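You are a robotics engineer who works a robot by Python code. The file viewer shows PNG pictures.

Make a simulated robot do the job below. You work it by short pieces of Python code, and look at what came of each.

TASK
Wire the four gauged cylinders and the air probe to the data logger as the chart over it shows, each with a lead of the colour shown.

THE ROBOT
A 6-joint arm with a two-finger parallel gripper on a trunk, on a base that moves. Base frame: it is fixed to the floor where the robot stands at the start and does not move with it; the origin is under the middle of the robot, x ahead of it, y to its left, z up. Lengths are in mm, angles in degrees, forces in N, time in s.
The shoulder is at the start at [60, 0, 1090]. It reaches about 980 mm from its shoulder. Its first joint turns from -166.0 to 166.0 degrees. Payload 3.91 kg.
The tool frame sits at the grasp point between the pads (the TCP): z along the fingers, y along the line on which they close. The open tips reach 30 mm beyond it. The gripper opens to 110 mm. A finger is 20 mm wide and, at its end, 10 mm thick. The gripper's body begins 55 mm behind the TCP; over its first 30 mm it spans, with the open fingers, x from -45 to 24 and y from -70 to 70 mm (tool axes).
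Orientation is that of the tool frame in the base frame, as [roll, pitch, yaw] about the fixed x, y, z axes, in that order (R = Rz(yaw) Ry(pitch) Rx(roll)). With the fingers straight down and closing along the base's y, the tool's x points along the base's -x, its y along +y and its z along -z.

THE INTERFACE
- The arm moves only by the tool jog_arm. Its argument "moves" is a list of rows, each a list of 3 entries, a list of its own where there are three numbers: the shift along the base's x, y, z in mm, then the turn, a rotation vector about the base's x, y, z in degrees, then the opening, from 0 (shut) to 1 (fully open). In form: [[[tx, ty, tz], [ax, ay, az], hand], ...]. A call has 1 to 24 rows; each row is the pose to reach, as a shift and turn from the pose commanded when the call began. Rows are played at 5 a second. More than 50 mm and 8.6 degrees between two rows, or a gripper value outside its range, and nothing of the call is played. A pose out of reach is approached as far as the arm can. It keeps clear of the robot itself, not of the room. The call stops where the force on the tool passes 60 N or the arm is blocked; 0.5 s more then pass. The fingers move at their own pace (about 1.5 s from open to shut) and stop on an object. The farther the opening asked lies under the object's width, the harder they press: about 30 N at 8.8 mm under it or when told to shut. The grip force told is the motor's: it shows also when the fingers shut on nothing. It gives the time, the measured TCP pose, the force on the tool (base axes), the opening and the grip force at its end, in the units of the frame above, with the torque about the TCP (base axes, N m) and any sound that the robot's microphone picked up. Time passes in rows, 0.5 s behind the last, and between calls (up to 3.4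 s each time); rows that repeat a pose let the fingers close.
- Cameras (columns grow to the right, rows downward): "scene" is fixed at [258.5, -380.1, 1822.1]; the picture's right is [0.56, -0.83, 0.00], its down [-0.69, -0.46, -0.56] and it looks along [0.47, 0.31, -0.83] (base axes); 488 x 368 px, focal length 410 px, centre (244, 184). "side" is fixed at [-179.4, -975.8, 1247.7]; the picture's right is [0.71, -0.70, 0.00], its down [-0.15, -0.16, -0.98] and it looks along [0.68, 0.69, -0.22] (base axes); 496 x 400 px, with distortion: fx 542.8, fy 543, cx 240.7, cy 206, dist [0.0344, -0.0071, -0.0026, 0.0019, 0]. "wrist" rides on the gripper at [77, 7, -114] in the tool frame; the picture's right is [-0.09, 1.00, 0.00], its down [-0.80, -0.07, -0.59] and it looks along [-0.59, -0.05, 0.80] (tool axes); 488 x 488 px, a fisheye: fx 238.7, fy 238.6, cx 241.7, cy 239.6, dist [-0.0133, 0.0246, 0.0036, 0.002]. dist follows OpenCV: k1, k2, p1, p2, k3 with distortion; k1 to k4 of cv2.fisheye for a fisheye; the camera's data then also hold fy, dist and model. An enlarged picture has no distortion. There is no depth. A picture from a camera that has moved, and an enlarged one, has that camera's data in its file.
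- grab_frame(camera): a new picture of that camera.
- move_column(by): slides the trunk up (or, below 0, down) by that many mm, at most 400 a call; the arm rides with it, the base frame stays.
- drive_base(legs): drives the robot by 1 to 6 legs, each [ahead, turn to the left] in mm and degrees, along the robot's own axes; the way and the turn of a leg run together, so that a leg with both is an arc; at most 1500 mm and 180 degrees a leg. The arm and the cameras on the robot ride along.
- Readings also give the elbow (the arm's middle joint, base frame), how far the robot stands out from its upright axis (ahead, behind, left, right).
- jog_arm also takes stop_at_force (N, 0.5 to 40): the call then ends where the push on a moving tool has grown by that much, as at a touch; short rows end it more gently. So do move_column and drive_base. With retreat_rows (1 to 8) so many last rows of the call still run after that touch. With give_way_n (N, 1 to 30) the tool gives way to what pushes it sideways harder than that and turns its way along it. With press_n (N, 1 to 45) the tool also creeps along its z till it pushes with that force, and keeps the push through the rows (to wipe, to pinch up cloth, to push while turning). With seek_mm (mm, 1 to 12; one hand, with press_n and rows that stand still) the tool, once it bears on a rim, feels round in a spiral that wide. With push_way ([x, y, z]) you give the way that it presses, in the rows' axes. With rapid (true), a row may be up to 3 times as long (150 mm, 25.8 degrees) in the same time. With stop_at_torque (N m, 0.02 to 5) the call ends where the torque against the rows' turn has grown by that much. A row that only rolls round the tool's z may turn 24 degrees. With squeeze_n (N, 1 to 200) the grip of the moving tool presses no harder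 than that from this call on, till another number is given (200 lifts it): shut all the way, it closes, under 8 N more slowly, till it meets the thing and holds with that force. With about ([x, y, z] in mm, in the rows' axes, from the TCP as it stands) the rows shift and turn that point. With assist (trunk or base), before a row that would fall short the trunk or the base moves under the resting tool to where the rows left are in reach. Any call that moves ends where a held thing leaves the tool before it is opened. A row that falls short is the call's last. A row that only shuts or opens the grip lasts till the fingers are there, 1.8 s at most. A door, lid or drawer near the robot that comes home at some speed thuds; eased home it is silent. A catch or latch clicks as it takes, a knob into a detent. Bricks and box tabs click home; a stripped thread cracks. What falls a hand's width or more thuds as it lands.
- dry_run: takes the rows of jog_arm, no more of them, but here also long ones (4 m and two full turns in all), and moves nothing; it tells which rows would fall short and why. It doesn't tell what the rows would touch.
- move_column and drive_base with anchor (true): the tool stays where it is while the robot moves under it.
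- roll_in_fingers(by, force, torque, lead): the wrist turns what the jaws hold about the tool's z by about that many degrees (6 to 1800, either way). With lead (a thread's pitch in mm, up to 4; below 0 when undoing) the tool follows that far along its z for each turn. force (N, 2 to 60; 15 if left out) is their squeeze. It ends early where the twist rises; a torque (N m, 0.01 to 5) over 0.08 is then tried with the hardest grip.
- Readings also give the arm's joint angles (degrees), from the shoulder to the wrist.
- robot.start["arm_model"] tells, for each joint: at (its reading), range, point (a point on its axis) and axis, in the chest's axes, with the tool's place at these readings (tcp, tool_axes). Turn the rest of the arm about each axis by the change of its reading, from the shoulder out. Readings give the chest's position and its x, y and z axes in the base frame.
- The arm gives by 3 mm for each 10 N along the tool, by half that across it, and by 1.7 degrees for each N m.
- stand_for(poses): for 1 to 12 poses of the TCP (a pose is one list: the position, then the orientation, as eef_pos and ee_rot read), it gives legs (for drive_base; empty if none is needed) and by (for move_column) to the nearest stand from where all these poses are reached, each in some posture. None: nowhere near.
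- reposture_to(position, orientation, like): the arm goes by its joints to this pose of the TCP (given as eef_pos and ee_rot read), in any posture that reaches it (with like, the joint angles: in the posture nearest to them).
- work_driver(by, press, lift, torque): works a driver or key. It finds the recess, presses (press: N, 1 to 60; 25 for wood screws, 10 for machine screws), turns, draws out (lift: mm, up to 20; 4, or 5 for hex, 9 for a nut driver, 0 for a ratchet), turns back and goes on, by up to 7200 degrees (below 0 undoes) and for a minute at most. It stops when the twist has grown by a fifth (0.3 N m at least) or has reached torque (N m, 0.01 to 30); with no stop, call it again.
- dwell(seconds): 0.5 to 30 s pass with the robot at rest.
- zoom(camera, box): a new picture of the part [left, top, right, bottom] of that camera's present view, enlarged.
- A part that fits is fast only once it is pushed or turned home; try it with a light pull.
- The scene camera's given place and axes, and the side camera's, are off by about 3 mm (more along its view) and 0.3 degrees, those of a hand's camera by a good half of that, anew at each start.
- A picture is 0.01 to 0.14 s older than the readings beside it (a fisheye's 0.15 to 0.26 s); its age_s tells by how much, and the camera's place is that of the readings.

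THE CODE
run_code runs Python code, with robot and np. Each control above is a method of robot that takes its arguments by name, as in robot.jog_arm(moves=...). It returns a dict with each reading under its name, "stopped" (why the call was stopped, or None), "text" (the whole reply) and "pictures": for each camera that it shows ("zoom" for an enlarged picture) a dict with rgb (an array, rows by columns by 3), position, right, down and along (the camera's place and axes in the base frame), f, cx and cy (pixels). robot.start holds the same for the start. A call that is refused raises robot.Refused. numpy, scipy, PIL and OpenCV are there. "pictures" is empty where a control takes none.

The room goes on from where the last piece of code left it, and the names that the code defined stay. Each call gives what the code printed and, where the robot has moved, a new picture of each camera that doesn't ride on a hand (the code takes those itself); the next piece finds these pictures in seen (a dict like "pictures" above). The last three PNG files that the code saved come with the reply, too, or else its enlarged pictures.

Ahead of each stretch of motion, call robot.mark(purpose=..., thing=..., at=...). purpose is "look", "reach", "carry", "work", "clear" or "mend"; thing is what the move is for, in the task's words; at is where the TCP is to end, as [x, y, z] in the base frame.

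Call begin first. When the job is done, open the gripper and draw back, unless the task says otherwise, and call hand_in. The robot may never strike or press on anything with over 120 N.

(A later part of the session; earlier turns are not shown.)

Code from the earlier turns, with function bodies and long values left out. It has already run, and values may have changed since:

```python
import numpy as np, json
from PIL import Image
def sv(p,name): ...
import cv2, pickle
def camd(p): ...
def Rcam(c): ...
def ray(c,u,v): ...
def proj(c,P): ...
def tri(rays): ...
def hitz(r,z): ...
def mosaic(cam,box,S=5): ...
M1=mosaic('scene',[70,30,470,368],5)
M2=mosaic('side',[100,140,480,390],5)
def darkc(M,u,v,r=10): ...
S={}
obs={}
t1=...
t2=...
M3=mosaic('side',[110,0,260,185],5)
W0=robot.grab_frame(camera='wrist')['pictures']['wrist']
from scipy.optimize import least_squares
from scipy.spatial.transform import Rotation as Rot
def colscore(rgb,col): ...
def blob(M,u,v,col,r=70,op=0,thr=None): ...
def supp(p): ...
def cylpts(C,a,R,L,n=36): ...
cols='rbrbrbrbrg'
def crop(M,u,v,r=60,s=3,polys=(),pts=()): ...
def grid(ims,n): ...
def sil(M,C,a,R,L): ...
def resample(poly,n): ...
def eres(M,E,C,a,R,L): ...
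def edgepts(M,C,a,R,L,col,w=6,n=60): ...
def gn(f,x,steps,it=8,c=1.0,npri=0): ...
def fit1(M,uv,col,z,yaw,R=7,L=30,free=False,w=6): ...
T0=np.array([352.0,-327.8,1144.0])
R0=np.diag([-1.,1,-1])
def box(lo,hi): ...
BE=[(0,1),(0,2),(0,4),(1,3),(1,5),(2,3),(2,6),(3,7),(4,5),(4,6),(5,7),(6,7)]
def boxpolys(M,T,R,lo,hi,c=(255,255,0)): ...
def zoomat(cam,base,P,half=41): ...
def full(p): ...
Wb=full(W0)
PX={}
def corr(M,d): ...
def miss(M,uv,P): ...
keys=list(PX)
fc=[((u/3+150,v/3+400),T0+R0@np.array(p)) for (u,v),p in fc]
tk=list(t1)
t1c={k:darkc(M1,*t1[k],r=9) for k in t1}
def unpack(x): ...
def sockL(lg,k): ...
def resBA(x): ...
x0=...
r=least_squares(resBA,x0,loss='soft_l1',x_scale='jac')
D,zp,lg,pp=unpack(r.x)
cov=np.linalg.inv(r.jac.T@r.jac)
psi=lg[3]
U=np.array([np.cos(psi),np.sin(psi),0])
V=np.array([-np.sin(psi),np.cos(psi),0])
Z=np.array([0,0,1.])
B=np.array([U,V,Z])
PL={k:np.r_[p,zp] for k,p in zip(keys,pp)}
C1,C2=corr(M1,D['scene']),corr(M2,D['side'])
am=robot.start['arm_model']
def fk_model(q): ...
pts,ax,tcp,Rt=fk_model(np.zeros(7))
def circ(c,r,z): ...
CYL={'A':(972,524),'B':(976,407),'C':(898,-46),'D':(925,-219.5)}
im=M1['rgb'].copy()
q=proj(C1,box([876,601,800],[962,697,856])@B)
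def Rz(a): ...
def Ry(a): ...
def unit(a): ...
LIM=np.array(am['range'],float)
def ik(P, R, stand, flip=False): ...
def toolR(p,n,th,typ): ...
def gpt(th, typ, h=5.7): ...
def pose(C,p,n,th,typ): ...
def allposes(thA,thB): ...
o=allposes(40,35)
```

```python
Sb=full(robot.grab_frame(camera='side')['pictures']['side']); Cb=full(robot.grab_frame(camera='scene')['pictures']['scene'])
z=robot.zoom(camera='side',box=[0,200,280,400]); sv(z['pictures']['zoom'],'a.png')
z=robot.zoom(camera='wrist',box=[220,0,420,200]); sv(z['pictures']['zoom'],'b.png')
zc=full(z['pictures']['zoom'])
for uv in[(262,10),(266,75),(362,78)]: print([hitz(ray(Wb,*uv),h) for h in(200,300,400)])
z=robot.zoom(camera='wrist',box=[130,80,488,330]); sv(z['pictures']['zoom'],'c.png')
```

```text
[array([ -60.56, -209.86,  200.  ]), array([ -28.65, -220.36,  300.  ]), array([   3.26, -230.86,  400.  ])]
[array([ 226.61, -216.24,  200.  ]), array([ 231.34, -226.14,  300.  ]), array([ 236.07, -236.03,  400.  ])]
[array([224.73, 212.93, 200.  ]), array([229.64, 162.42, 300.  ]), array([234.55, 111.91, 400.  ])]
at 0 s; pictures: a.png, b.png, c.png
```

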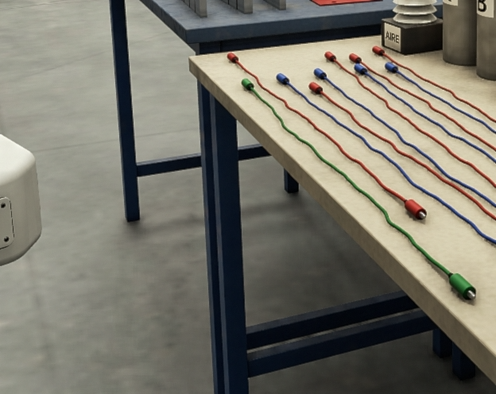

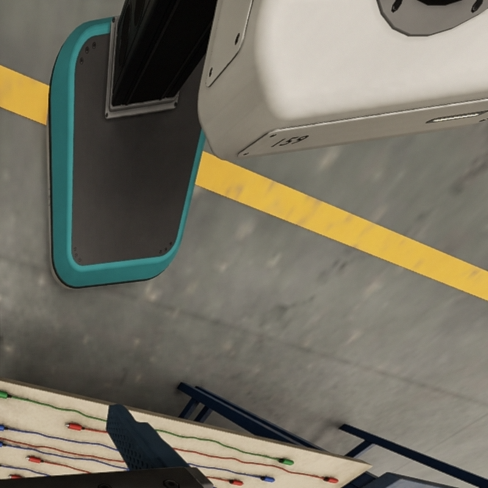

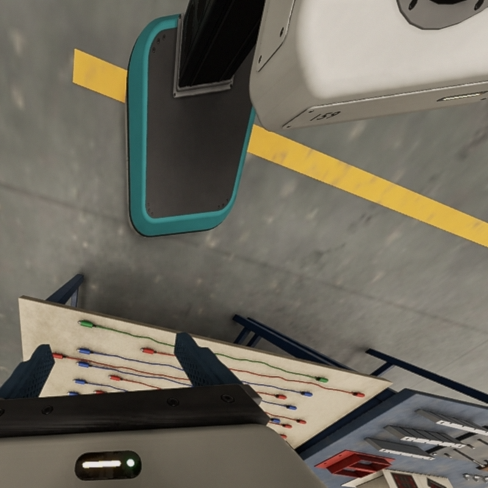

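```python
def simlegs(legs):
    x=y=h=0
    for d,t in legs:
        t=np.radians(t)
        if abs(t)<1e-6: x+=d*np.cos(h); y+=d*np.sin(h)
        else: x+=d/t*(np.sin(h+t)-np.sin(h)); y+=-d/t*(np.cos(h+t)-np.cos(h))
        h+=t
    return x,y,np.degrees(h)
tg=190*U+205*V
f=lambda x:np.array(simlegs([[x[0],x[1]],[x[0],-18-x[1]]]))[:2]-tg[:2]
x=least_squares(f,[150,60]).x; legs=[[x[0],x[1]],[x[0],-18-x[1]]]; print(legs,simlegs(legs))
LOG=[]
def rd(r):
    LOG.append({k:v for k,v in r.items() if k!='pictures'}); return r
P1,R1=pose(PL[(1,'L')]-4.5*V,V,Z,35,'B')
robot.mark(purpose='reach',thing='first red lead, plug for logger channel 7',at=[round(float(t),1) for t in P1])
r=rd(robot.drive_base(legs=[[float(a),float(b)] for a,b in legs])); print(r['text'])
r=rd(robot.move_column(by=-190)); print(r['text'])
Wb=full(robot.grab_frame(camera='wrist')['pictures']['wrist']); sv(Wb,'a.png'); print(camd(Wb))
```

```text
[[np.float64(151.22501968082398), np.float64(67.20832088956993)], [np.float64(151.22501968082398), np.float64(-85.20832088956993)]] (np.float64(244.0245529790186), np.float64(136.29753315186912), np.float64(-18.0))
time_s: 7.5
eef_pos: [492.3, -267.7, 1144.3]
ee_rot: [-179.8, 0.2, 163.7]
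contact_force: [-0.5, -0.3, -0.1]
wrist_torque: [0.01, -0.02, -0.01]
width: 110.0
grasp_force: 0.1
joint angles: [48.3, 7.7, 0.0, 109.1, 0.1, 63.1, -48.4]
elbow: [343.5, 47.7, 1482.7]
trunk travel left (down, up): [-515.0, 95.0]
robot x, y, heading: [241.3, 147.3, -16.3]
stands out: [408.0, 260.0, 263.0, 397.0]
chest position: [247.2, 146.9, 1090.6]
chest axes: [[0.9593, -0.2824, 0.0001], [0.2824, 0.9593, 0.0], [-0.0001, 0.0001, 1.0]]
time_s: 10.4
eef_pos: [492.7, -267.0, 954.8]
ee_rot: [-179.8, 0.2, 163.7]
contact_force: [-0.1, -0.1, -0.6]
wrist_torque: [0.04, 0.0, 0.04]
width: 110.0
grasp_force: 0.1
joint angles: [48.2, 7.7, 0.0, 109.0, 0.1, 63.1, -48.3]
elbow: [343.5, 49.2, 1293.1]
trunk travel left (down, up): [-325.0, 285.0]
robot x, y, heading: [241.3, 147.3, -16.3]
stands out: [408.0, 260.0, 263.0, 397.0]
chest position: [247.6, 146.2, 901.8]
chest axes: [[0.9593, -0.2825, -0.0001], [0.2825, 0.9593, 0.0], [0.0001, -0.0001, 1.0]]
{'position': array([ 419.8, -240.6, 1068.5]), 'right': array([ 0.36,  0.93, -0.  ]), 'down': array([ 0.75, -0.29,  0.6 ]), 'along': array([ 0.56, -0.22, -0.8 ]), 'f': 238.7, 'cx': 241.7, 'cy': 239.6, 'fy': 238.6, 'dist': array([-0.01,  0.02,  0.  ,  0.  ]), 'model': 'fisheye', 'age_s': 0.207}
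at 10 s; pictures: scene, side, a.png
```

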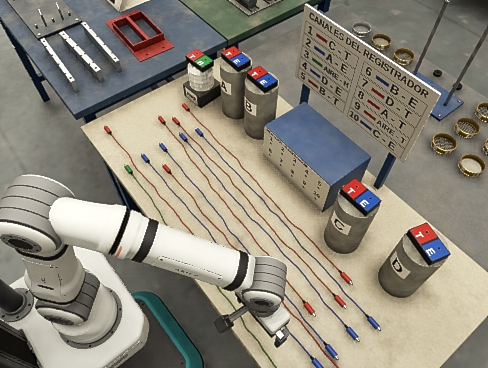

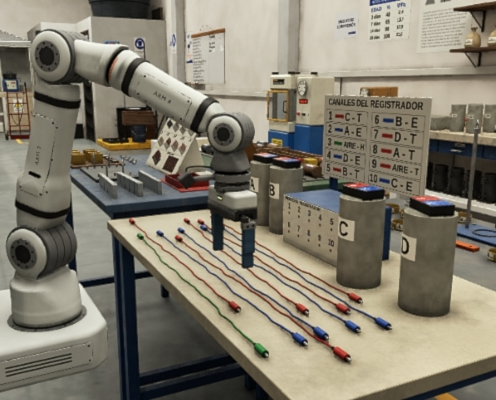

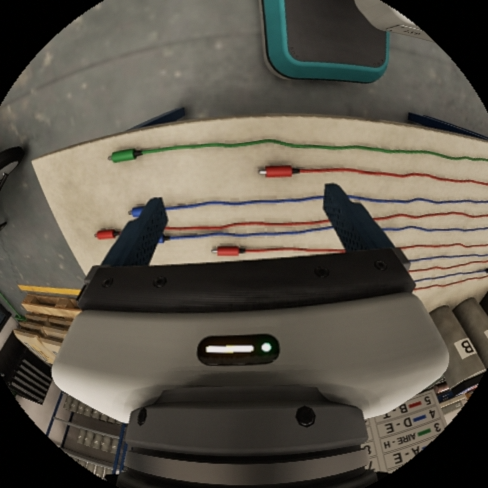

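```python
np.set_printoptions(precision=2,suppress=True)
def Rof(r): return Rot.from_euler('xyz',r['ee_rot'],degrees=True).as_matrix()
def camintool(c,r):
    R=Rof(r); return R.T@(c['position']-np.array(r['eef_pos'])), Rot.from_matrix(R.T@Rcam(c).T)
a,ra=camintool(camd(W0),robot.start); b,rb=camintool(Wb,LOG[-1]); print(a,b,(ra.inv()*rb).as_rotvec(degrees=True))
ims=[]
for key in [(10,'R'),(9,'R'),(5,'R'),(7,'R'),(10,'L'),(8,'L')]:
    u,v=proj(Wb,PL[key])[0]
    if not(20<u<468): continue
    z=zoomat('wrist',Wb,PL[key],half=50)
    h=blob(z,*proj(z,PL[key])[0],cols[key[0]-1],op=25,r=150)
    x,E,e=fit1(z,h.mean(0),cols[key[0]-1],zp,1.23,R=6.7,w=10,free=True)
    print(key,B@(np.r_[x[:2],zp]-PL[key]),round(np.degrees(x[2]),1),x[3:],round(e,2),len(E),z['f'])
    ims.append(crop(z,*h.mean(0),r=200,s=1,polys=[(sil(z,np.r_[x[:2],zp],[np.cos(x[2]),np.sin(x[2]),0],x[3],x[4]),(255,255,0))]))
Image.fromarray(grid(ims,4)).save('a.png')
z=zoomat('scene',Cb,np.array(LOG[-1]['eef_pos'])+[0,0,80],half=65); sv(z,'b.png')
```

```text
[  74.3     7.4  -112.61] [  76.98    4.48 -113.99] [-0.09  0.03 -0.1 ]
(10, 'R') [-1.57 -0.38  0.  ] 70.2 [ 6.75 25.99] 0.3 60 721.3
(9, 'R') [-2.39  1.81  0.  ] 70.9 [ 6.56 29.75] 0.49 60 999.2
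(5, 'R') [-2.    2.04  0.  ] 67.3 [ 6.12 30.59] 0.76 60 1114.1
(7, 'R') [-1.55 -0.9   0.  ] 72.0 [ 6.68 24.54] 0.27 60 776.7
at 10 s; pictures: a.png, b.png
```

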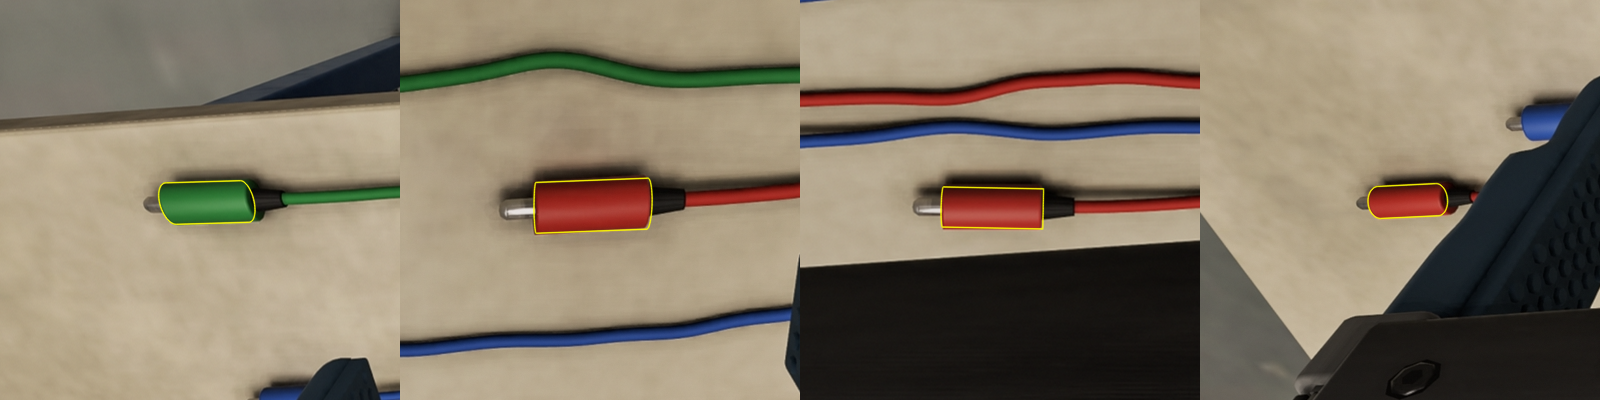

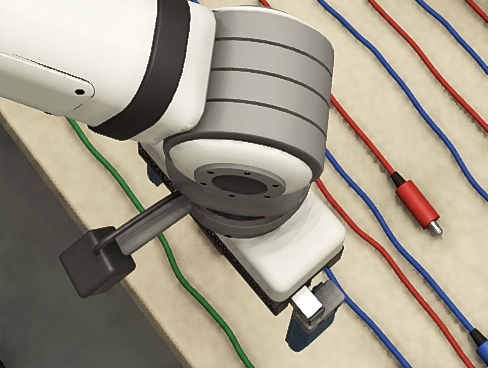

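```python
RCT=Rot.from_matrix([ra.as_matrix(),rb.as_matrix()]).mean().as_matrix()  # camera axes in tool frame (columns right, down, along)
PCT=np.array([77,7,-114.])
def intool(c):
    d=dict(c); d['position']=PCT.copy(); d['right'],d['down'],d['along']=RCT.T; return d
def gam(M,g=0.55):
    d=dict(M); d['rgb']=(255*(M['rgb']/255.)**g).astype(np.uint8); return d
ims=[]; FZ=[]
for sg in(-1,1):
    z=intool(zoomat('wrist',intool(Wb),[0,sg*55,15],half=41)); FZ.append(z)
    lo,hi=([-10,55,-40],[10,65,30]) if sg>0 else ([-10,-65,-40],[10,-55,30])
    ims.append(crop(gam(z),244,244,r=244,s=2,polys=boxpolys(z,np.zeros(3),np.eye(3),lo,hi)))
Image.fromarray(grid(ims,2)).save('a.png')
def surf(lo,hi,step=8):
    g=[np.linspace(l,h,max(2,int((h-l)/step)+2)) for l,h in zip(lo,hi)]
    P=np.array(np.meshgrid(*g,indexing='ij')).reshape(3,-1).T
    return P[((P==lo)|(P==hi)).any(1)]
def handpts(w):
    P=[np.c_[surf([-10,w/2,5],[10,w/2+10,30],5),np.zeros(len(surf([-10,w/2,5],[10,w/2+10,30],5)))]]
    a=surf([-11,w/2,-55],[11,w/2+15,5]); P.append(np.c_[a,np.zeros(len(a))])
    P+= [p*[1,-1,1,1] for p in P]
    for a in(surf([-26,-55,-108],[26,55,-55]),surf([-45,-12,-90],[-26,12,-70])): P.append(np.c_[a,np.zeros(len(a))])
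    P.append(np.array([[0,0,-125,40],[0,0,-150,42],[0,0,-175,45],[0,0,-205,62],[86,7,-126,25],[55,4,-128,8]],float))
    return np.vstack(P)
def sdbox(P,lo,hi):
    d=np.maximum(np.array(lo)-P,P-np.array(hi)); return np.linalg.norm(np.maximum(d,0),axis=1)+np.minimum(d.max(1),0)
def sdcyl(P,c,r,z0,z1):
    d=np.c_[np.hypot(P[:,0]-c[0],P[:,1]-c[1])-r,np.maximum(z0-P[:,2],P[:,2]-z1)]; return np.linalg.norm(np.maximum(d,0),axis=1)+np.minimum(d.max(1),0)
PLUGGED=set()
def clear(Pw,rad):
    P=Pw@B.T; d={}
    d['table']=sdbox(P,[513,-420,760],[1130,777,799.5]); d['logger']=sdbox(P,[910.6,46,800],[1070,311,938]); d['chart']=sdbox(P,[1090,-40,800],[1110,392,1260])
    for k,c in CYL.items(): d[k]=sdcyl(P,c,51,800,1021)
    d['AIRE']=np.minimum(np.minimum(sdbox(P,[876,601,800],[962,697,856]),sdcyl(P,(919,649),41,850,940)),sdbox(P,[892,604,935],[946,694,961]))
    for k in PLUGGED:
        s=B@S[k]; d['plug%s'%k]=sdbox(P,s-[42,7,7],s+[0,7,7]) if isinstance(k,int) else sdcyl(P,s,7,s[2],s[2]+42)
    return {k:(v-rad).min() for k,v in d.items()}
STAND=[247.3,146.5,-16.35,901]
def armpts(q,P,R):
    Rb=Rz(STAND[2]-q[0]); sh=np.array([STAND[0],STAND[1],STAND[3]])+Rz(STAND[2])@[60,0,0]
    el=sh+Rb@Ry(q[1])@[37.7,0,400]; W=P-205*R[:,2]
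    return np.array([np.r_[el+(W-el)*t,65] for t in np.linspace(0,0.85,7)])
def check(P,R,w,skip=()):
    q=ik(P,R,STAND); H=handpts(w); Pw=P+H[:,:3]@R.T; rad=H[:,3]
    if q is not None:
        A=armpts(q,P,R); Pw=np.r_[Pw,A[:,:3]]; rad=np.r_[rad,A[:,3]]
    d=clear(Pw,rad); d={k:v for k,v in d.items() if k not in skip}
    k=min(d,key=d.get); return q,k,d[k]
CMD=[np.array([493.0,-267.3,954.5]),Rot.from_euler('xyz',[180,0,163.7],degrees=True).as_matrix(),110.]
for th in(0,10,20,30,35): print(th,'L1 right',check(*pose(PL[(1,'R')]+4.5*V,-V,Z,th,'A'),26,skip=('table',)))
print('L1 left',check(*pose(PL[(1,'L')]-4.5*V,V,Z,35,'B'),26,skip=('table',)))
print('L2 right',check(*pose(PL[(2,'R')]+4.5*V,-V,Z,35,'B'),26,skip=('table',)))
print('L3 right',check(*pose(PL[(3,'R')]+4.5*V,-V,Z,35,'B'),26,skip=('table',)))
for k in range(1,11): print(k,check(*pose(S[k]-19.5*U,U,Z,35,'B'),26,skip=('logger',)))
```

```text
0 L1 right (array([  32.98,   46.23,    0.  ,   67.66,    0.  ,   66.11, -121.34]), 'C', np.float64(2.8939153542803524))
10 L1 right (array([  29.96,   43.21,    0.  ,   73.63,  -10.3 ,   58.79, -113.31]), 'C', np.float64(-22.072881459682954))
20 L1 right (array([  26.95,   41.28,    0.  ,   78.72,  -22.66,   53.39, -102.73]), 'C', np.float64(-35.30080850661801))
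30 L1 right (array([ 24.06,  40.42,   0.  ,  83.01, -36.81,  50.48, -90.01]), 'C', np.float64(-30.945446165253003))
35 L1 right (array([ 22.63,  40.35,   0.  ,  84.95, -44.25,  50.13, -83.12]), 'C', np.float64(-28.799669578367922))
L1 left (array([-24.  ,  45.33,   0.  ,  75.47,  41.89,  50.76, -89.2 ]), 'AIRE', np.float64(11.952641445922474))
L2 right (array([ 33.9 ,  43.98,   0.  ,  78.05, -42.35,  46.05,  84.7 ]), 'C', np.float64(20.03768904559169))
L3 right (array([ 27.84,  35.56,   0.  ,  93.91, -47.51,  44.26,  97.03]), 'C', np.float64(21.49678757855085))
1 (array([ -5.18,  22.37,   0.  , 101.22, -10.51,  21.93,  15.36]), 'B', np.float64(75.74668788092457))
2 (array([  0.38,  21.93,   0.  , 101.91,  -2.01,  21.18,   2.91]), 'table', np.float64(85.59279289523761))
3 (array([  5.96,  22.1 ,   0.  , 101.65,   6.78,  21.47,  -9.85]), 'table', np.float64(85.59279289523761))
4 (array([ 11.46,  22.87,   0.  , 100.43,  14.64,  22.76, -21.61]), 'C', np.float64(72.01714612809694))
5 (array([ 16.78,  24.25,   0.  ,  98.25,  20.85,  24.9 , -31.55]), 'C', np.float64(24.233221722389374))
6 (array([ -5.18,  26.38,   0.  , 104.44, -15.38,  14.88,  20.48]), 'table', np.float64(31.592792895237608))
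7 (array([  0.38,  25.97,   0.  , 105.13,  -3.01,  13.92,   3.96]), 'table', np.float64(31.592792895237608))
8 (array([  5.96,  26.13,   0.  , 104.87,  10.07,  14.29, -13.31]), 'table', np.float64(31.592792895237608))
9 (array([ 11.46,  26.85,   0.  , 103.65,  20.91,  15.9 , -28.25]), 'table', np.float64(31.592792895237608))
10 (array([ 16.78,  28.12,   0.  , 101.47,  28.29,  18.43, -39.54]), 'C', np.float64(24.233221722389374))
at 10 s; pictures: a.png
```

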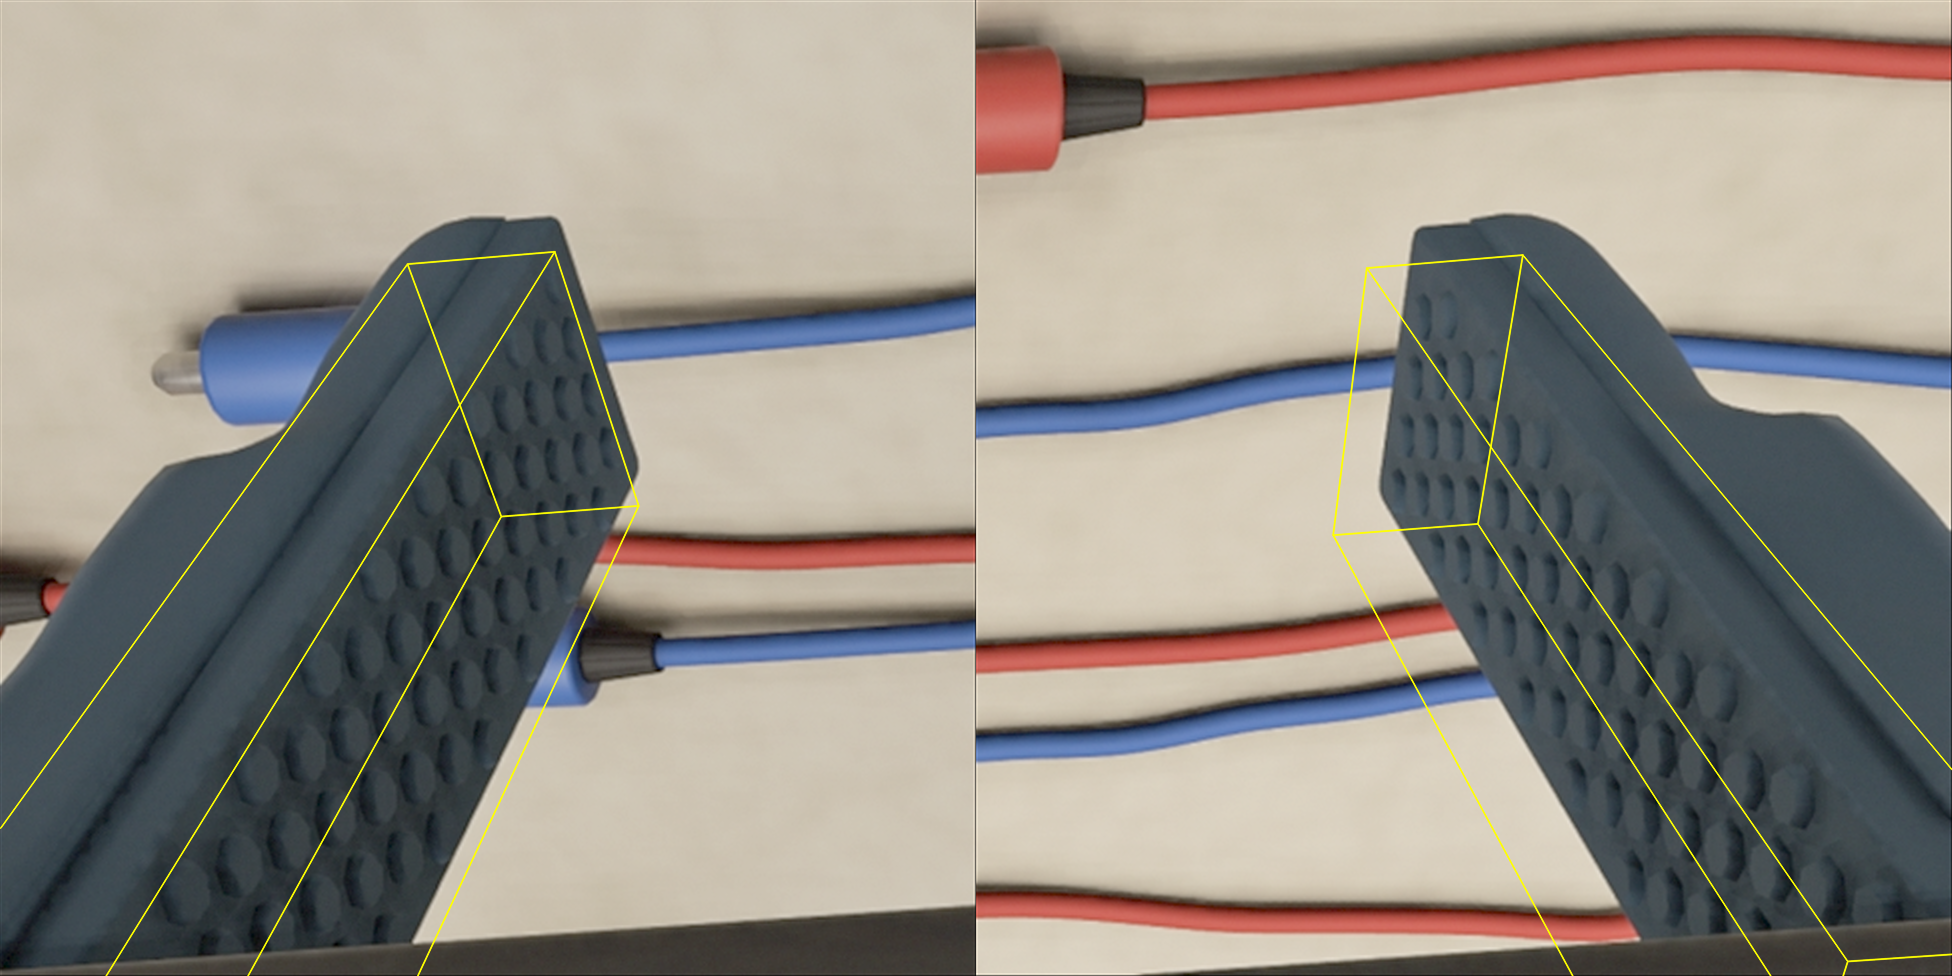

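```python
def lerp(a,b,t):
    return (a[0]+(b[0]-a[0])*t, Rot.from_rotvec(Rot.from_matrix(b[1]@a[1].T).as_rotvec()*t).as_matrix()@a[1], a[2]+(b[2]-a[2])*t)
def ang(a,b): return np.degrees(Rot.from_matrix(b@a.T).magnitude())
def plan(wps,v=42,w=7.2,ease=3.0,start=None,nmax=24):
    pts=[tuple(start or CMD)]+[tuple(x) for x in wps]
    for _ in range(5):
        if len(pts)<3: break
        new=[pts[0]]
        for i in range(len(pts)-1):
            if i>0: new.append(lerp(pts[i],pts[i+1],.25))
            if i<len(pts)-2: new.append(lerp(pts[i],pts[i+1],.75))
        pts=new+[pts[-1]]
    s=np.r_[0,np.cumsum([max(np.linalg.norm(b[0]-a[0])/v,ang(a[1],b[1])/w,1e-6) for a,b in zip(pts,pts[1:])])]
    n=int(np.ceil(s[-1]+min(ease,max(1,s[-1]*1.5))-1)); n=max(1,min(n,nmax))
    k=np.arange(n)+.5; sp=np.minimum(1,np.minimum(k+.3,n-k+.1)/ease); tt=np.cumsum(sp)/sp.sum()*s[-1]
    out=[]
    for t in tt:
        i=min(np.searchsorted(s,t,side='right')-1,len(pts)-2); out.append(lerp(pts[i],pts[i+1],(t-s[i])/(s[i+1]-s[i])))
    return out
def report(path,skip=(),held=None,start=None):
    prev=start or CMD; qs=[ik(prev[0],prev[1],STAND)]; worst=[]; ms=mr=0
    for p in path:
        for t in(.5,1):
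            m=lerp(prev,p,t); q,k,d=check(*m,skip=skip); worst.append((round(d,1),k,len(qs)))
            if held is not None:
                dd=clear(m[0]+held@m[1].T,np.array([7,7,7,3.])[:len(held)]); dd={a:b for a,b in dd.items() if a!='table'}; k=min(dd,key=dd.get); worst.append((round(dd[k],1),'held/'+k,len(qs)))
        qs.append(q); ms=max(ms,np.linalg.norm(p[0]-prev[0])); mr=max(mr,ang(prev[1],p[1])); prev=p
    if any(q is None for q in qs): print('UNREACHABLE',[i for i,q in enumerate(qs) if q is None]); return False
    Q=np.array(qs); seen_={}
    for d,k,i in sorted(worst): seen_.setdefault(k,(float(d),i))
    print('rows',len(path),'step %.0f mm %.1f deg'%(ms,mr),'dq max',np.abs(np.diff(Q,axis=0)).max(0).round(),'\n qmin',Q.min(0).round(),'qmax',Q.max(0).round(),'\n clearance',dict(list(seen_.items())[:4]))
    return ms<=50 and mr<=8.6 and (Q>=LIM[:,0]-.01).all() and (Q<=LIM[:,1]+.01).all()
def rows(path):
    return [[[round(float(t),2) for t in p[0]-CMD[0]],[round(float(t),3) for t in Rot.from_matrix(p[1]@CMD[1].T).as_rotvec(degrees=True)],round(float(np.clip(p[2]/110,0,1)),4)] for p in path]
LAST=None
def go(path,**kw):
    global CMD,LAST
    r=rd(robot.jog_arm(moves=rows(path),**kw)); LAST=r
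    CMD=[np.array(path[-1][0]),np.array(path[-1][1]),path[-1][2]]
    e=np.array(r['eef_pos'])-CMD[0]; er=Rot.from_matrix(Rof(r)@CMD[1].T).as_rotvec(degrees=True)
    LOG[-1]['cmd']=CMD
    print('t',r['time_s'],'stopped',r['stopped'],'| err uvz',B@e,'rot',B@er,'| F uvz',B@np.array(r['contact_force']),'T',B@np.array(r['wrist_torque']),'| w',r['width'],r['grasp_force'],'| chest z',r['chest position'][2])
    std=('time_s','eef_pos','ee_rot','contact_force','wrist_torque','width','grasp_force','joint angles','elbow','trunk travel','robot x','stands out','chest')
    for l in r['text'].split('\n'):
        if not l.startswith(std): print('   >>',l)
    return r
def mark(purpose,thing,P): robot.mark(purpose=purpose,thing=thing,at=[round(float(t),1) for t in P])
def bw(u,v,z): return u*U+v*V+z*Z
def dirv(yawdeg): return np.array([np.cos(np.radians(yawdeg)),np.sin(np.radians(yawdeg)),0])
p=dirv(70.6); Pg,Rg=pose(PL[(1,'L')]-4.5*p,p,Z,40,'A')
print(check(Pg,Rg,26,skip=('table',)))
pre=(Pg+35*Z-10*p,Rg,26.)
mid=lerp(CMD,pre,.8); mid=(bw(770,480,930),mid[1],26.)
path=plan([mid,pre]); ok=report(path)
dr=robot.dry_run(moves=rows(path)); print(dr['text'])
```

```text
(array([-22.88,  44.75,   0.  ,  78.61,  49.99,  49.01,  84.39]), 'AIRE', np.float64(13.99209576910664))
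rows 21 step 42 mm 5.5 deg dq max [5. 4. 0. 4. 3. 3. 9.] 
 qmin [-22.   6.   0.  78.   0.  52. -48.] qmax [ 48.  42.   0. 112.  48.  72.  87.] 
 clearance {'AIRE': (14.7, 21), 'B': (57.0, 18), 'table': (83.7, 16)}
every row is in reach
at 10 s; pictures: scene, side
```

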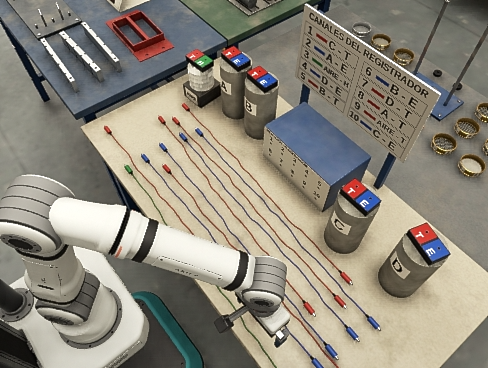

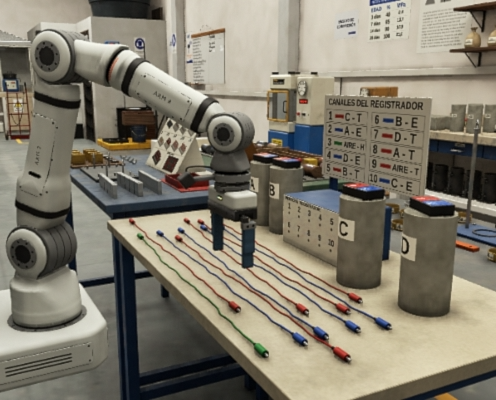

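```python
mark('reach','red lead for AIRE-T, its left plug',Pg)
r=go(path)
Wb=full(robot.grab_frame(camera='wrist')['pictures']['wrist']); sv(Wb,'a.png')
print(camintool(Wb,r)[0], CMD[1].T@(Wb['position']-CMD[0]))
z=intool(zoomat('wrist',intool(Wb),[0,0,40],half=50)); w=r['width']/2
pol=boxpolys(z,np.zeros(3),np.eye(3),[-10,w,-40],[10,w+10,30])+boxpolys(z,np.zeros(3),np.eye(3),[-10,-w-10,-40],[10,-w,30])
Image.fromarray(crop(gam(z),244,244,r=244,s=3,polys=pol)).save('b.png'); Zpre=z
```

```text
t 15.2 stopped None | err uvz [-0.39 -1.64  0.27] rot [-0.09  0.23  0.19] | F uvz [1.14 0.05 0.4 ] T [ 0.01  0.   -0.01] | w 25.8 0.0 | chest z 901.8
   >> joints allow a turn about the tool's z of: [80.0, -260.0]
[  77.6     5.89 -113.08] [  76.71    6.13 -114.18]
at 15 s; pictures: scene, side, a.png, b.png
```

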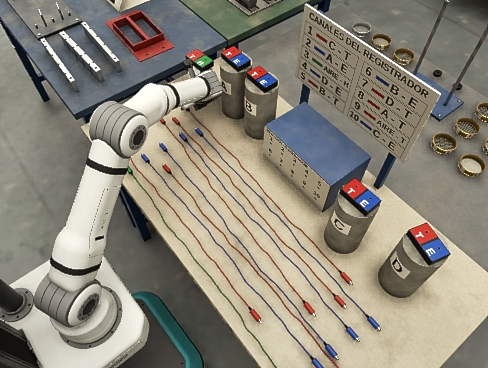

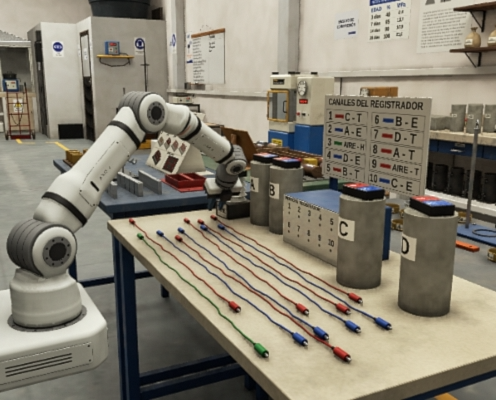

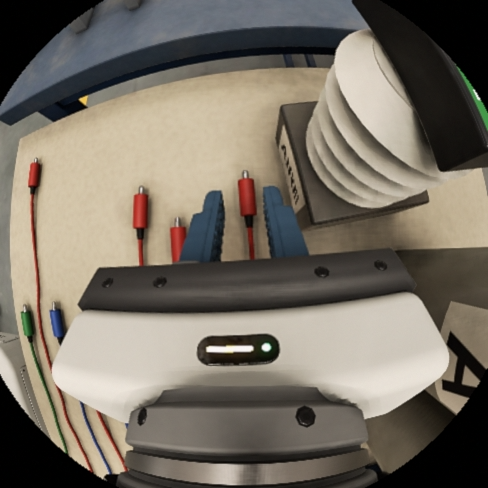

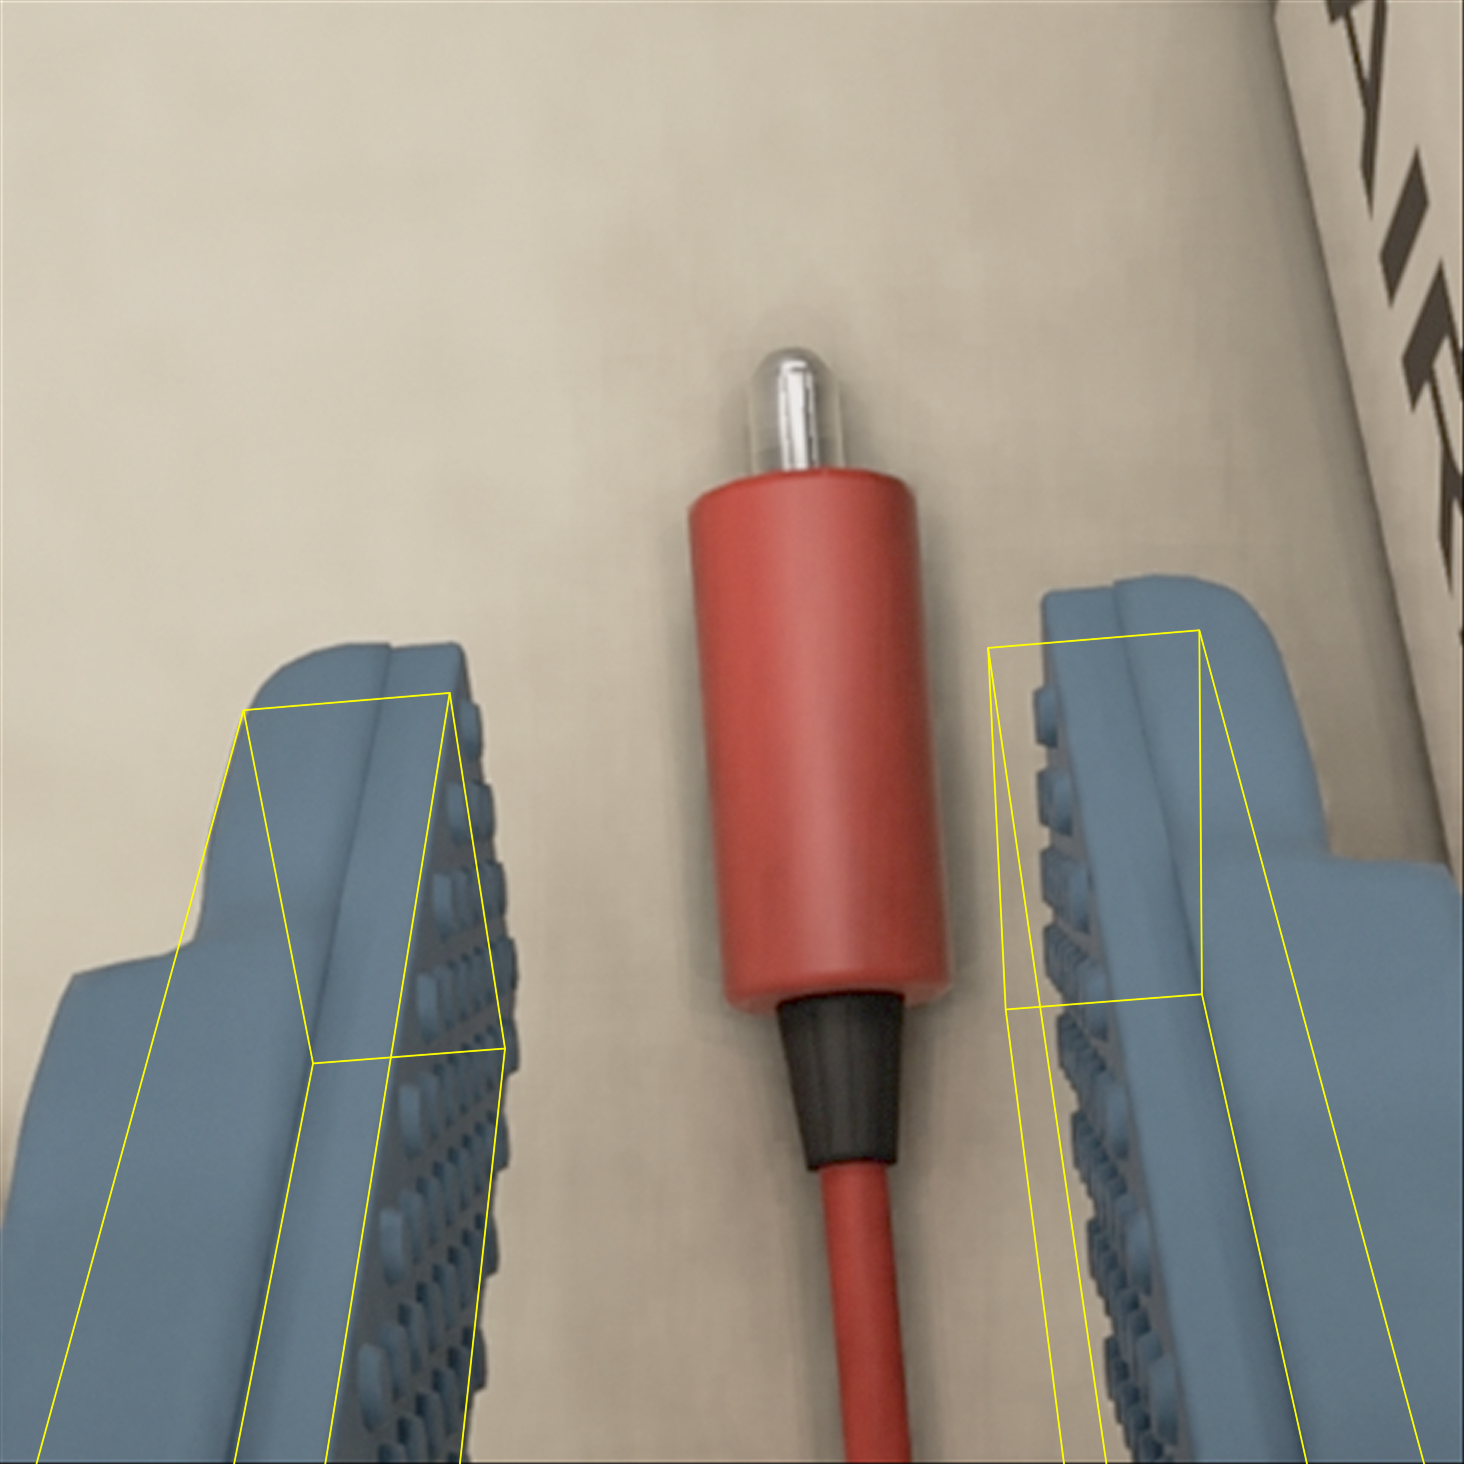

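```python
fo=[(FZ[0],(556/2,215/2),(10,-55,30)),(FZ[0],(640/2,470/2),(-10,-55,30)),(FZ[1],(440/2,228/2),(10,55,30)),(FZ[1],(404/2,492/2),(-10,55,30)),(Zpre,(461/3,642/3),(10,-13,30)),(Zpre,(1041/3,592/3),(10,13,30))]
rl=[(FZ[0],(415/2,945/2)),(FZ[0],(970/2,905/2)),(FZ[1],(974/2,925/2))]
def resM(x):
    r=[]
    for M,uv,p in fo:
        p=np.array(p,float); p[1]+=np.sign(p[1])*x[6]; p[0]-=np.sign(p[0])*x[7]
        r.append(miss(corr(M,x[:6]),uv,p)/0.15)
    for M,uv in rl:
        o,d=ray(corr(M,x[:6]),*uv); n=unit(np.cross(d,[0,1,0])); r.append([(np.array([24,0,-55])-o)@n/0.6])
    r+=[x[:3]/1.8,x[3:6]/0.18,[(x[6]-0.8)/0.3,x[7]/0.3]]
    return np.concatenate(r)
rr=least_squares(resM,np.zeros(8)); print(rr.x,np.sqrt(np.diag(np.linalg.inv(rr.jac.T@rr.jac)))); print(rr.fun)
DM=rr.x[:6]; RCT0,PCT0=RCT.copy(),PCT.copy()
PCT=PCT0+DM[:3]; RCT=Rot.from_rotvec(np.radians(DM[3:])).as_matrix()@RCT0
def inworld(c,P=None,R=None):
    if P is None: P,R=CMD[0],CMD[1]
    d=dict(c); d['position']=P+R@PCT; d['right'],d['down'],d['along']=(R@RCT).T; return d
def fit3(M,C,a,col,R=6.75,L=30,w=10,free=False,pz=None,its=4):
    a=unit(a); e1=unit(np.cross(a,C-M['position'])); e2=np.cross(e1,a)
    x=np.r_[C,0,0,R,L]
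    for it in range(its):
        A=lambda x:unit(a+x[3]*e1+x[4]*e2)
        E=edgepts(M,x[:3],A(x),x[5],x[6],col,w=w*(2 if it==0 else 1),n=100)
        f=lambda x:np.r_[eres(M,E,x[:3],A(x),x[5],x[6]),(x[5:]-[R,L])*(0.3 if free else 30),(pz(x[:3],A(x)) if pz else [0,0])]
        x,r=gn(f,x,[.1,.1,.1,.005,.005,.1,.1],it=5,npri=4)
    return x[:3],A(x),x[5:],np.median(np.abs(r[:-4])),E
zw=inworld(Zpre)
h=blob(zw,272,250,'r',op=35,r=150)
x,E,e=fit1(zw,h.mean(0),'r',zp,1.23,R=6.7,w=8,free=True); print(B@(np.r_[x[:2],zp]-PL[(1,'L')]),np.degrees(x[2]),x[3:],e)
C,a,RL,e,E=fit3(zw,np.r_[x[:2],zp],dirv(np.degrees(x[2])),'r',w=5); print(B@C,a,RL,e)
Image.fromarray(crop(zw,272,250,r=150,s=3,polys=[(sil(zw,C,a,*RL),(255,255,0))],pts=[(proj(zw,C+a*t)[0],(0,255,0)) for t in(25,-26)])).save('a.png')
print('cam rot vs cmd',Rot.from_matrix(Rcam(Wb).T@(CMD[1]@RCT0).T).as_rotvec(degrees=True))
# table height from other plugs seen now
for key in[(3,'L'),(5,'L'),(9,'L')]:
    z=inworld(zoomat('wrist',Wb,PL[key],half=41)); h=blob(z,*proj(z,PL[key])[0],'r',op=21,r=120)
    x,E,e=fit1(z,h.mean(0),'r',zp,1.23,R=6.7,w=8,free=True); print(key,B@(np.r_[x[:2],zp]-PL[key]),np.degrees(x[2]),x[3:],e)
```

```text
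[-2.44 -1.6   1.26  0.07 -0.3   0.08  0.66  0.25] [0.44 0.46 0.4  0.14 0.14 0.09 0.12 0.08]
[ 0.2  -0.5   0.29  0.18 -0.08  0.62  0.35 -0.89 -0.37 -0.07 -0.38 -0.26 -1.09 -0.99 -1.28 -1.35 -0.89  0.7   0.38 -1.68  0.43 -0.46  0.82]
[2.02 3.45 0.  ] 70.2784741388915 [ 6.74 28.98] 0.43171208724243115
[836.09 635.69 800.99] [0.34 0.94 0.05] [ 6.76 30.  ] 0.2759777163595487
cam rot vs cmd [-0.02  0.23  0.17]
(3, 'L') [1.64 3.72 0.  ] 65.46710123885062 [ 5.61 28.92] 1.7600503697056027
(5, 'L') [2.33 3.32 0.  ] 66.44034303023729 [ 6.37 29.51] 0.6734562702215001
(9, 'L') [3.21 3.01 0.  ] 72.12845021335227 [ 6.68 29.25] 0.2222415795549466
at 15 s; pictures: a.png
```

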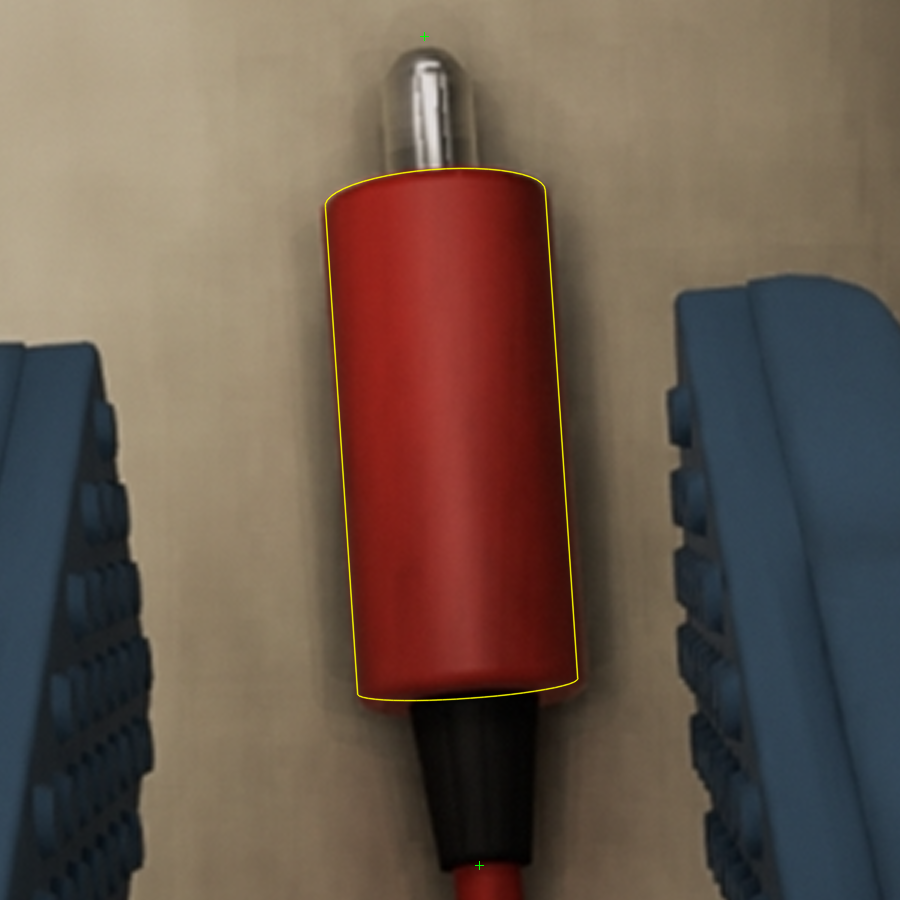

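```python
def meas(Wb):
    R=Rcam(Wb).T@RCT0.T; return Wb['position']-R@PCT0,R
def wview():
    global Wb,PM,RM
    Wb=full(robot.grab_frame(camera='wrist')['pictures']['wrist']); PM,RM=meas(Wb); LOG[-1]['meas']=(PM,RM)
    print('meas-cmd uvz',B@(PM-CMD[0]),'rot',B@Rot.from_matrix(RM@CMD[1].T).as_rotvec(degrees=True))
    Wb=inworld(Wb,PM,RM); return Wb
def wz(P,half=41): return inworld(zoomat('wrist',Wb,P,half),PM,RM)
def tocmd(P,R):
    # commanded pose that puts the measured pose at P,R (keeps the present offset)
    return P-(PM-CMD[0]), R@RM.T@CMD[1]
wview()
zp=807.
zw=wz(PL[(1,'L')]); h=blob(zw,244,244,'r',op=35,r=200)
x,E,e=fit1(zw,h.mean(0),'r',zp,1.23,R=6.9,w=8,free=True); print(B@(np.r_[x[:2],zp]-PL[(1,'L')]),np.degrees(x[2]),x[3:],e)
C=np.r_[x[:2],zp]; p=dirv(np.degrees(x[2]))
Pg,Rg=tocmd(*pose(C-4.5*p,p,Z,40,'A'))   # lowest corner at 801.3
path=plan([(Pg+12*Z-1*p,Rg,26.),(Pg+2.5*Z,Rg,26.)],v=8,ease=1.5)+[(Pg+d*Z,Rg,26.) for d in np.arange(1.7,-4.5,-0.7)]
report(path,skip=('table',))
mark('reach','red lead for AIRE-T, its left plug',Pg)
r=go(path,stop_at_force=3)
wview(); print('lowest corner z',(PM+RM@[-10,0,30])[2],(np.array(r['eef_pos'])+Rof(r)@[-10,0,30])[2])
sv(wz(C),'a.png')
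```

```text
meas-cmd uvz [-1.43 -0.56 -0.05] rot [-0.1   0.21  0.17]
[0.34 2.61 1.08] 70.59119161668616 [ 6.62 28.64] 0.2885076517681
rows 14 step 9 mm 0.1 deg dq max [0. 1. 0. 0. 1. 1. 1.] 
 qmin [-23.  42.   0.  78.  48.  49.  84.] qmax [-22.  45.   0.  78.  50.  52.  87.] 
 clearance {'AIRE': (12.2, 4)}
t 18.9 stopped stopped in row 14: the force on the tool changed by as much as was asked; the commanded pose now lies on the row's line, as far along as the tool got | err uvz [-0.39 -0.59  3.04] rot [-0.1   0.21  0.38] | F uvz [ 0.06 -0.19  0.5 ] T [ 0.06 -0.03  0.02] | w 25.8 0.2 | chest z 901.7
   >> joints allow a turn about the tool's z of: [80.0, -250.0]
   >> stopped in row 14: the force on the tool changed by as much as was asked; the commanded pose now lies on the row's line, as far along as the tool got
meas-cmd uvz [ 1.56 -1.87  1.48] rot [0.11 0.24 0.46]
lowest corner z 798.9638478025671 800.4907906095652
at 19 s; pictures: scene, side, a.png
```

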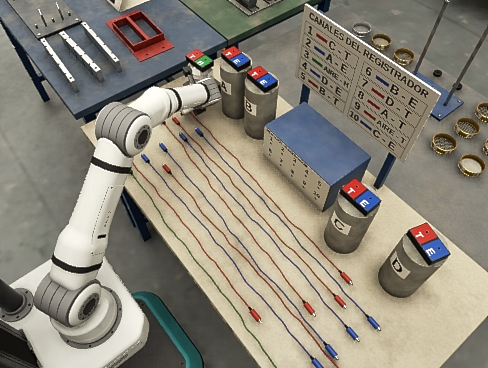

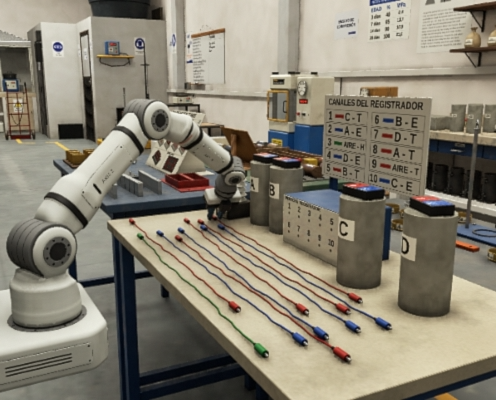

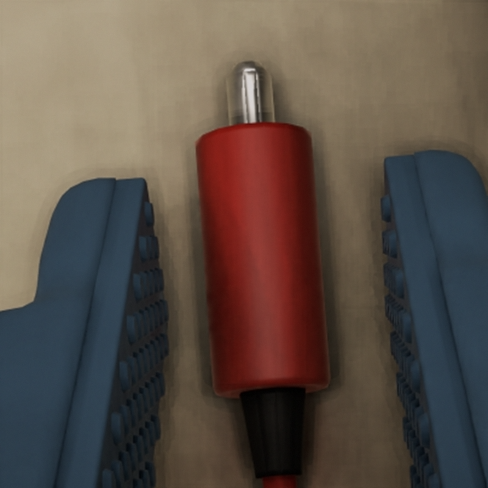

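```python
CMD[0]=CMD[0]+2.4*Z
ROFF=Rot.from_rotvec(np.radians(np.array([-0.05,0.22,0.2])@B)).as_matrix()
def wview():
    global Wb,PM,RM
    Wb=full(robot.grab_frame(camera='wrist')['pictures']['wrist']); P_,R_=meas(Wb); LOG[-1]['meas']=(P_,R_)
    print('cam-cmd uvz',B@(P_-CMD[0]),'rot',B@Rot.from_matrix(R_@CMD[1].T).as_rotvec(degrees=True))
    PM=CMD[0].copy(); RM=Rot.from_matrix([R_,Rof(LAST)]).mean().as_matrix()
    Wb=inworld(Wb,PM,RM); return Wb
wview(); Zt=wz(C)
x,E,e=fit1(Zt,(262,260),'r',807,1.23,R=6.9,w=8,free=True); print(B@(np.r_[x[:2],807]),np.degrees(x[2]),x[3:],e)
r=go([(CMD[0],CMD[1],0.)])
wview(); z=wz(C); 
Image.fromarray(np.hstack([crop(gam(Zt),262,260,r=230,s=2,polys=[(sil(Zt,np.r_[x[:2],807],dirv(np.degrees(x[2])),x[3],x[4]),(255,255,0))]),crop(gam(z),262,260,r=230,s=2)])).save('a.png')
```

```text
cam-cmd uvz [ 1.56 -1.87 -0.92] rot [0.11 0.24 0.46]
[834.13 634.57 807.  ] 67.91513937708203 [ 6.07 29.25] 0.986761152096463
t 19.7 stopped None | err uvz [-0.73  0.14  0.84] rot [-0.09  0.21 -0.12] | F uvz [ 0.4  -0.92  1.2 ] T [ 0.01 -0.01 -0.03] | w 12.8 30.2 | chest z 901.8
   >> mean force: [0.02, -0.65, 1.18]
   >> joints allow a turn about the tool's z of: [80.0, -250.0]
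cam-cmd uvz [-0.65  0.12  1.42] rot [-0.07  0.2  -0.09]
at 20 s; pictures: scene, side, a.png
```

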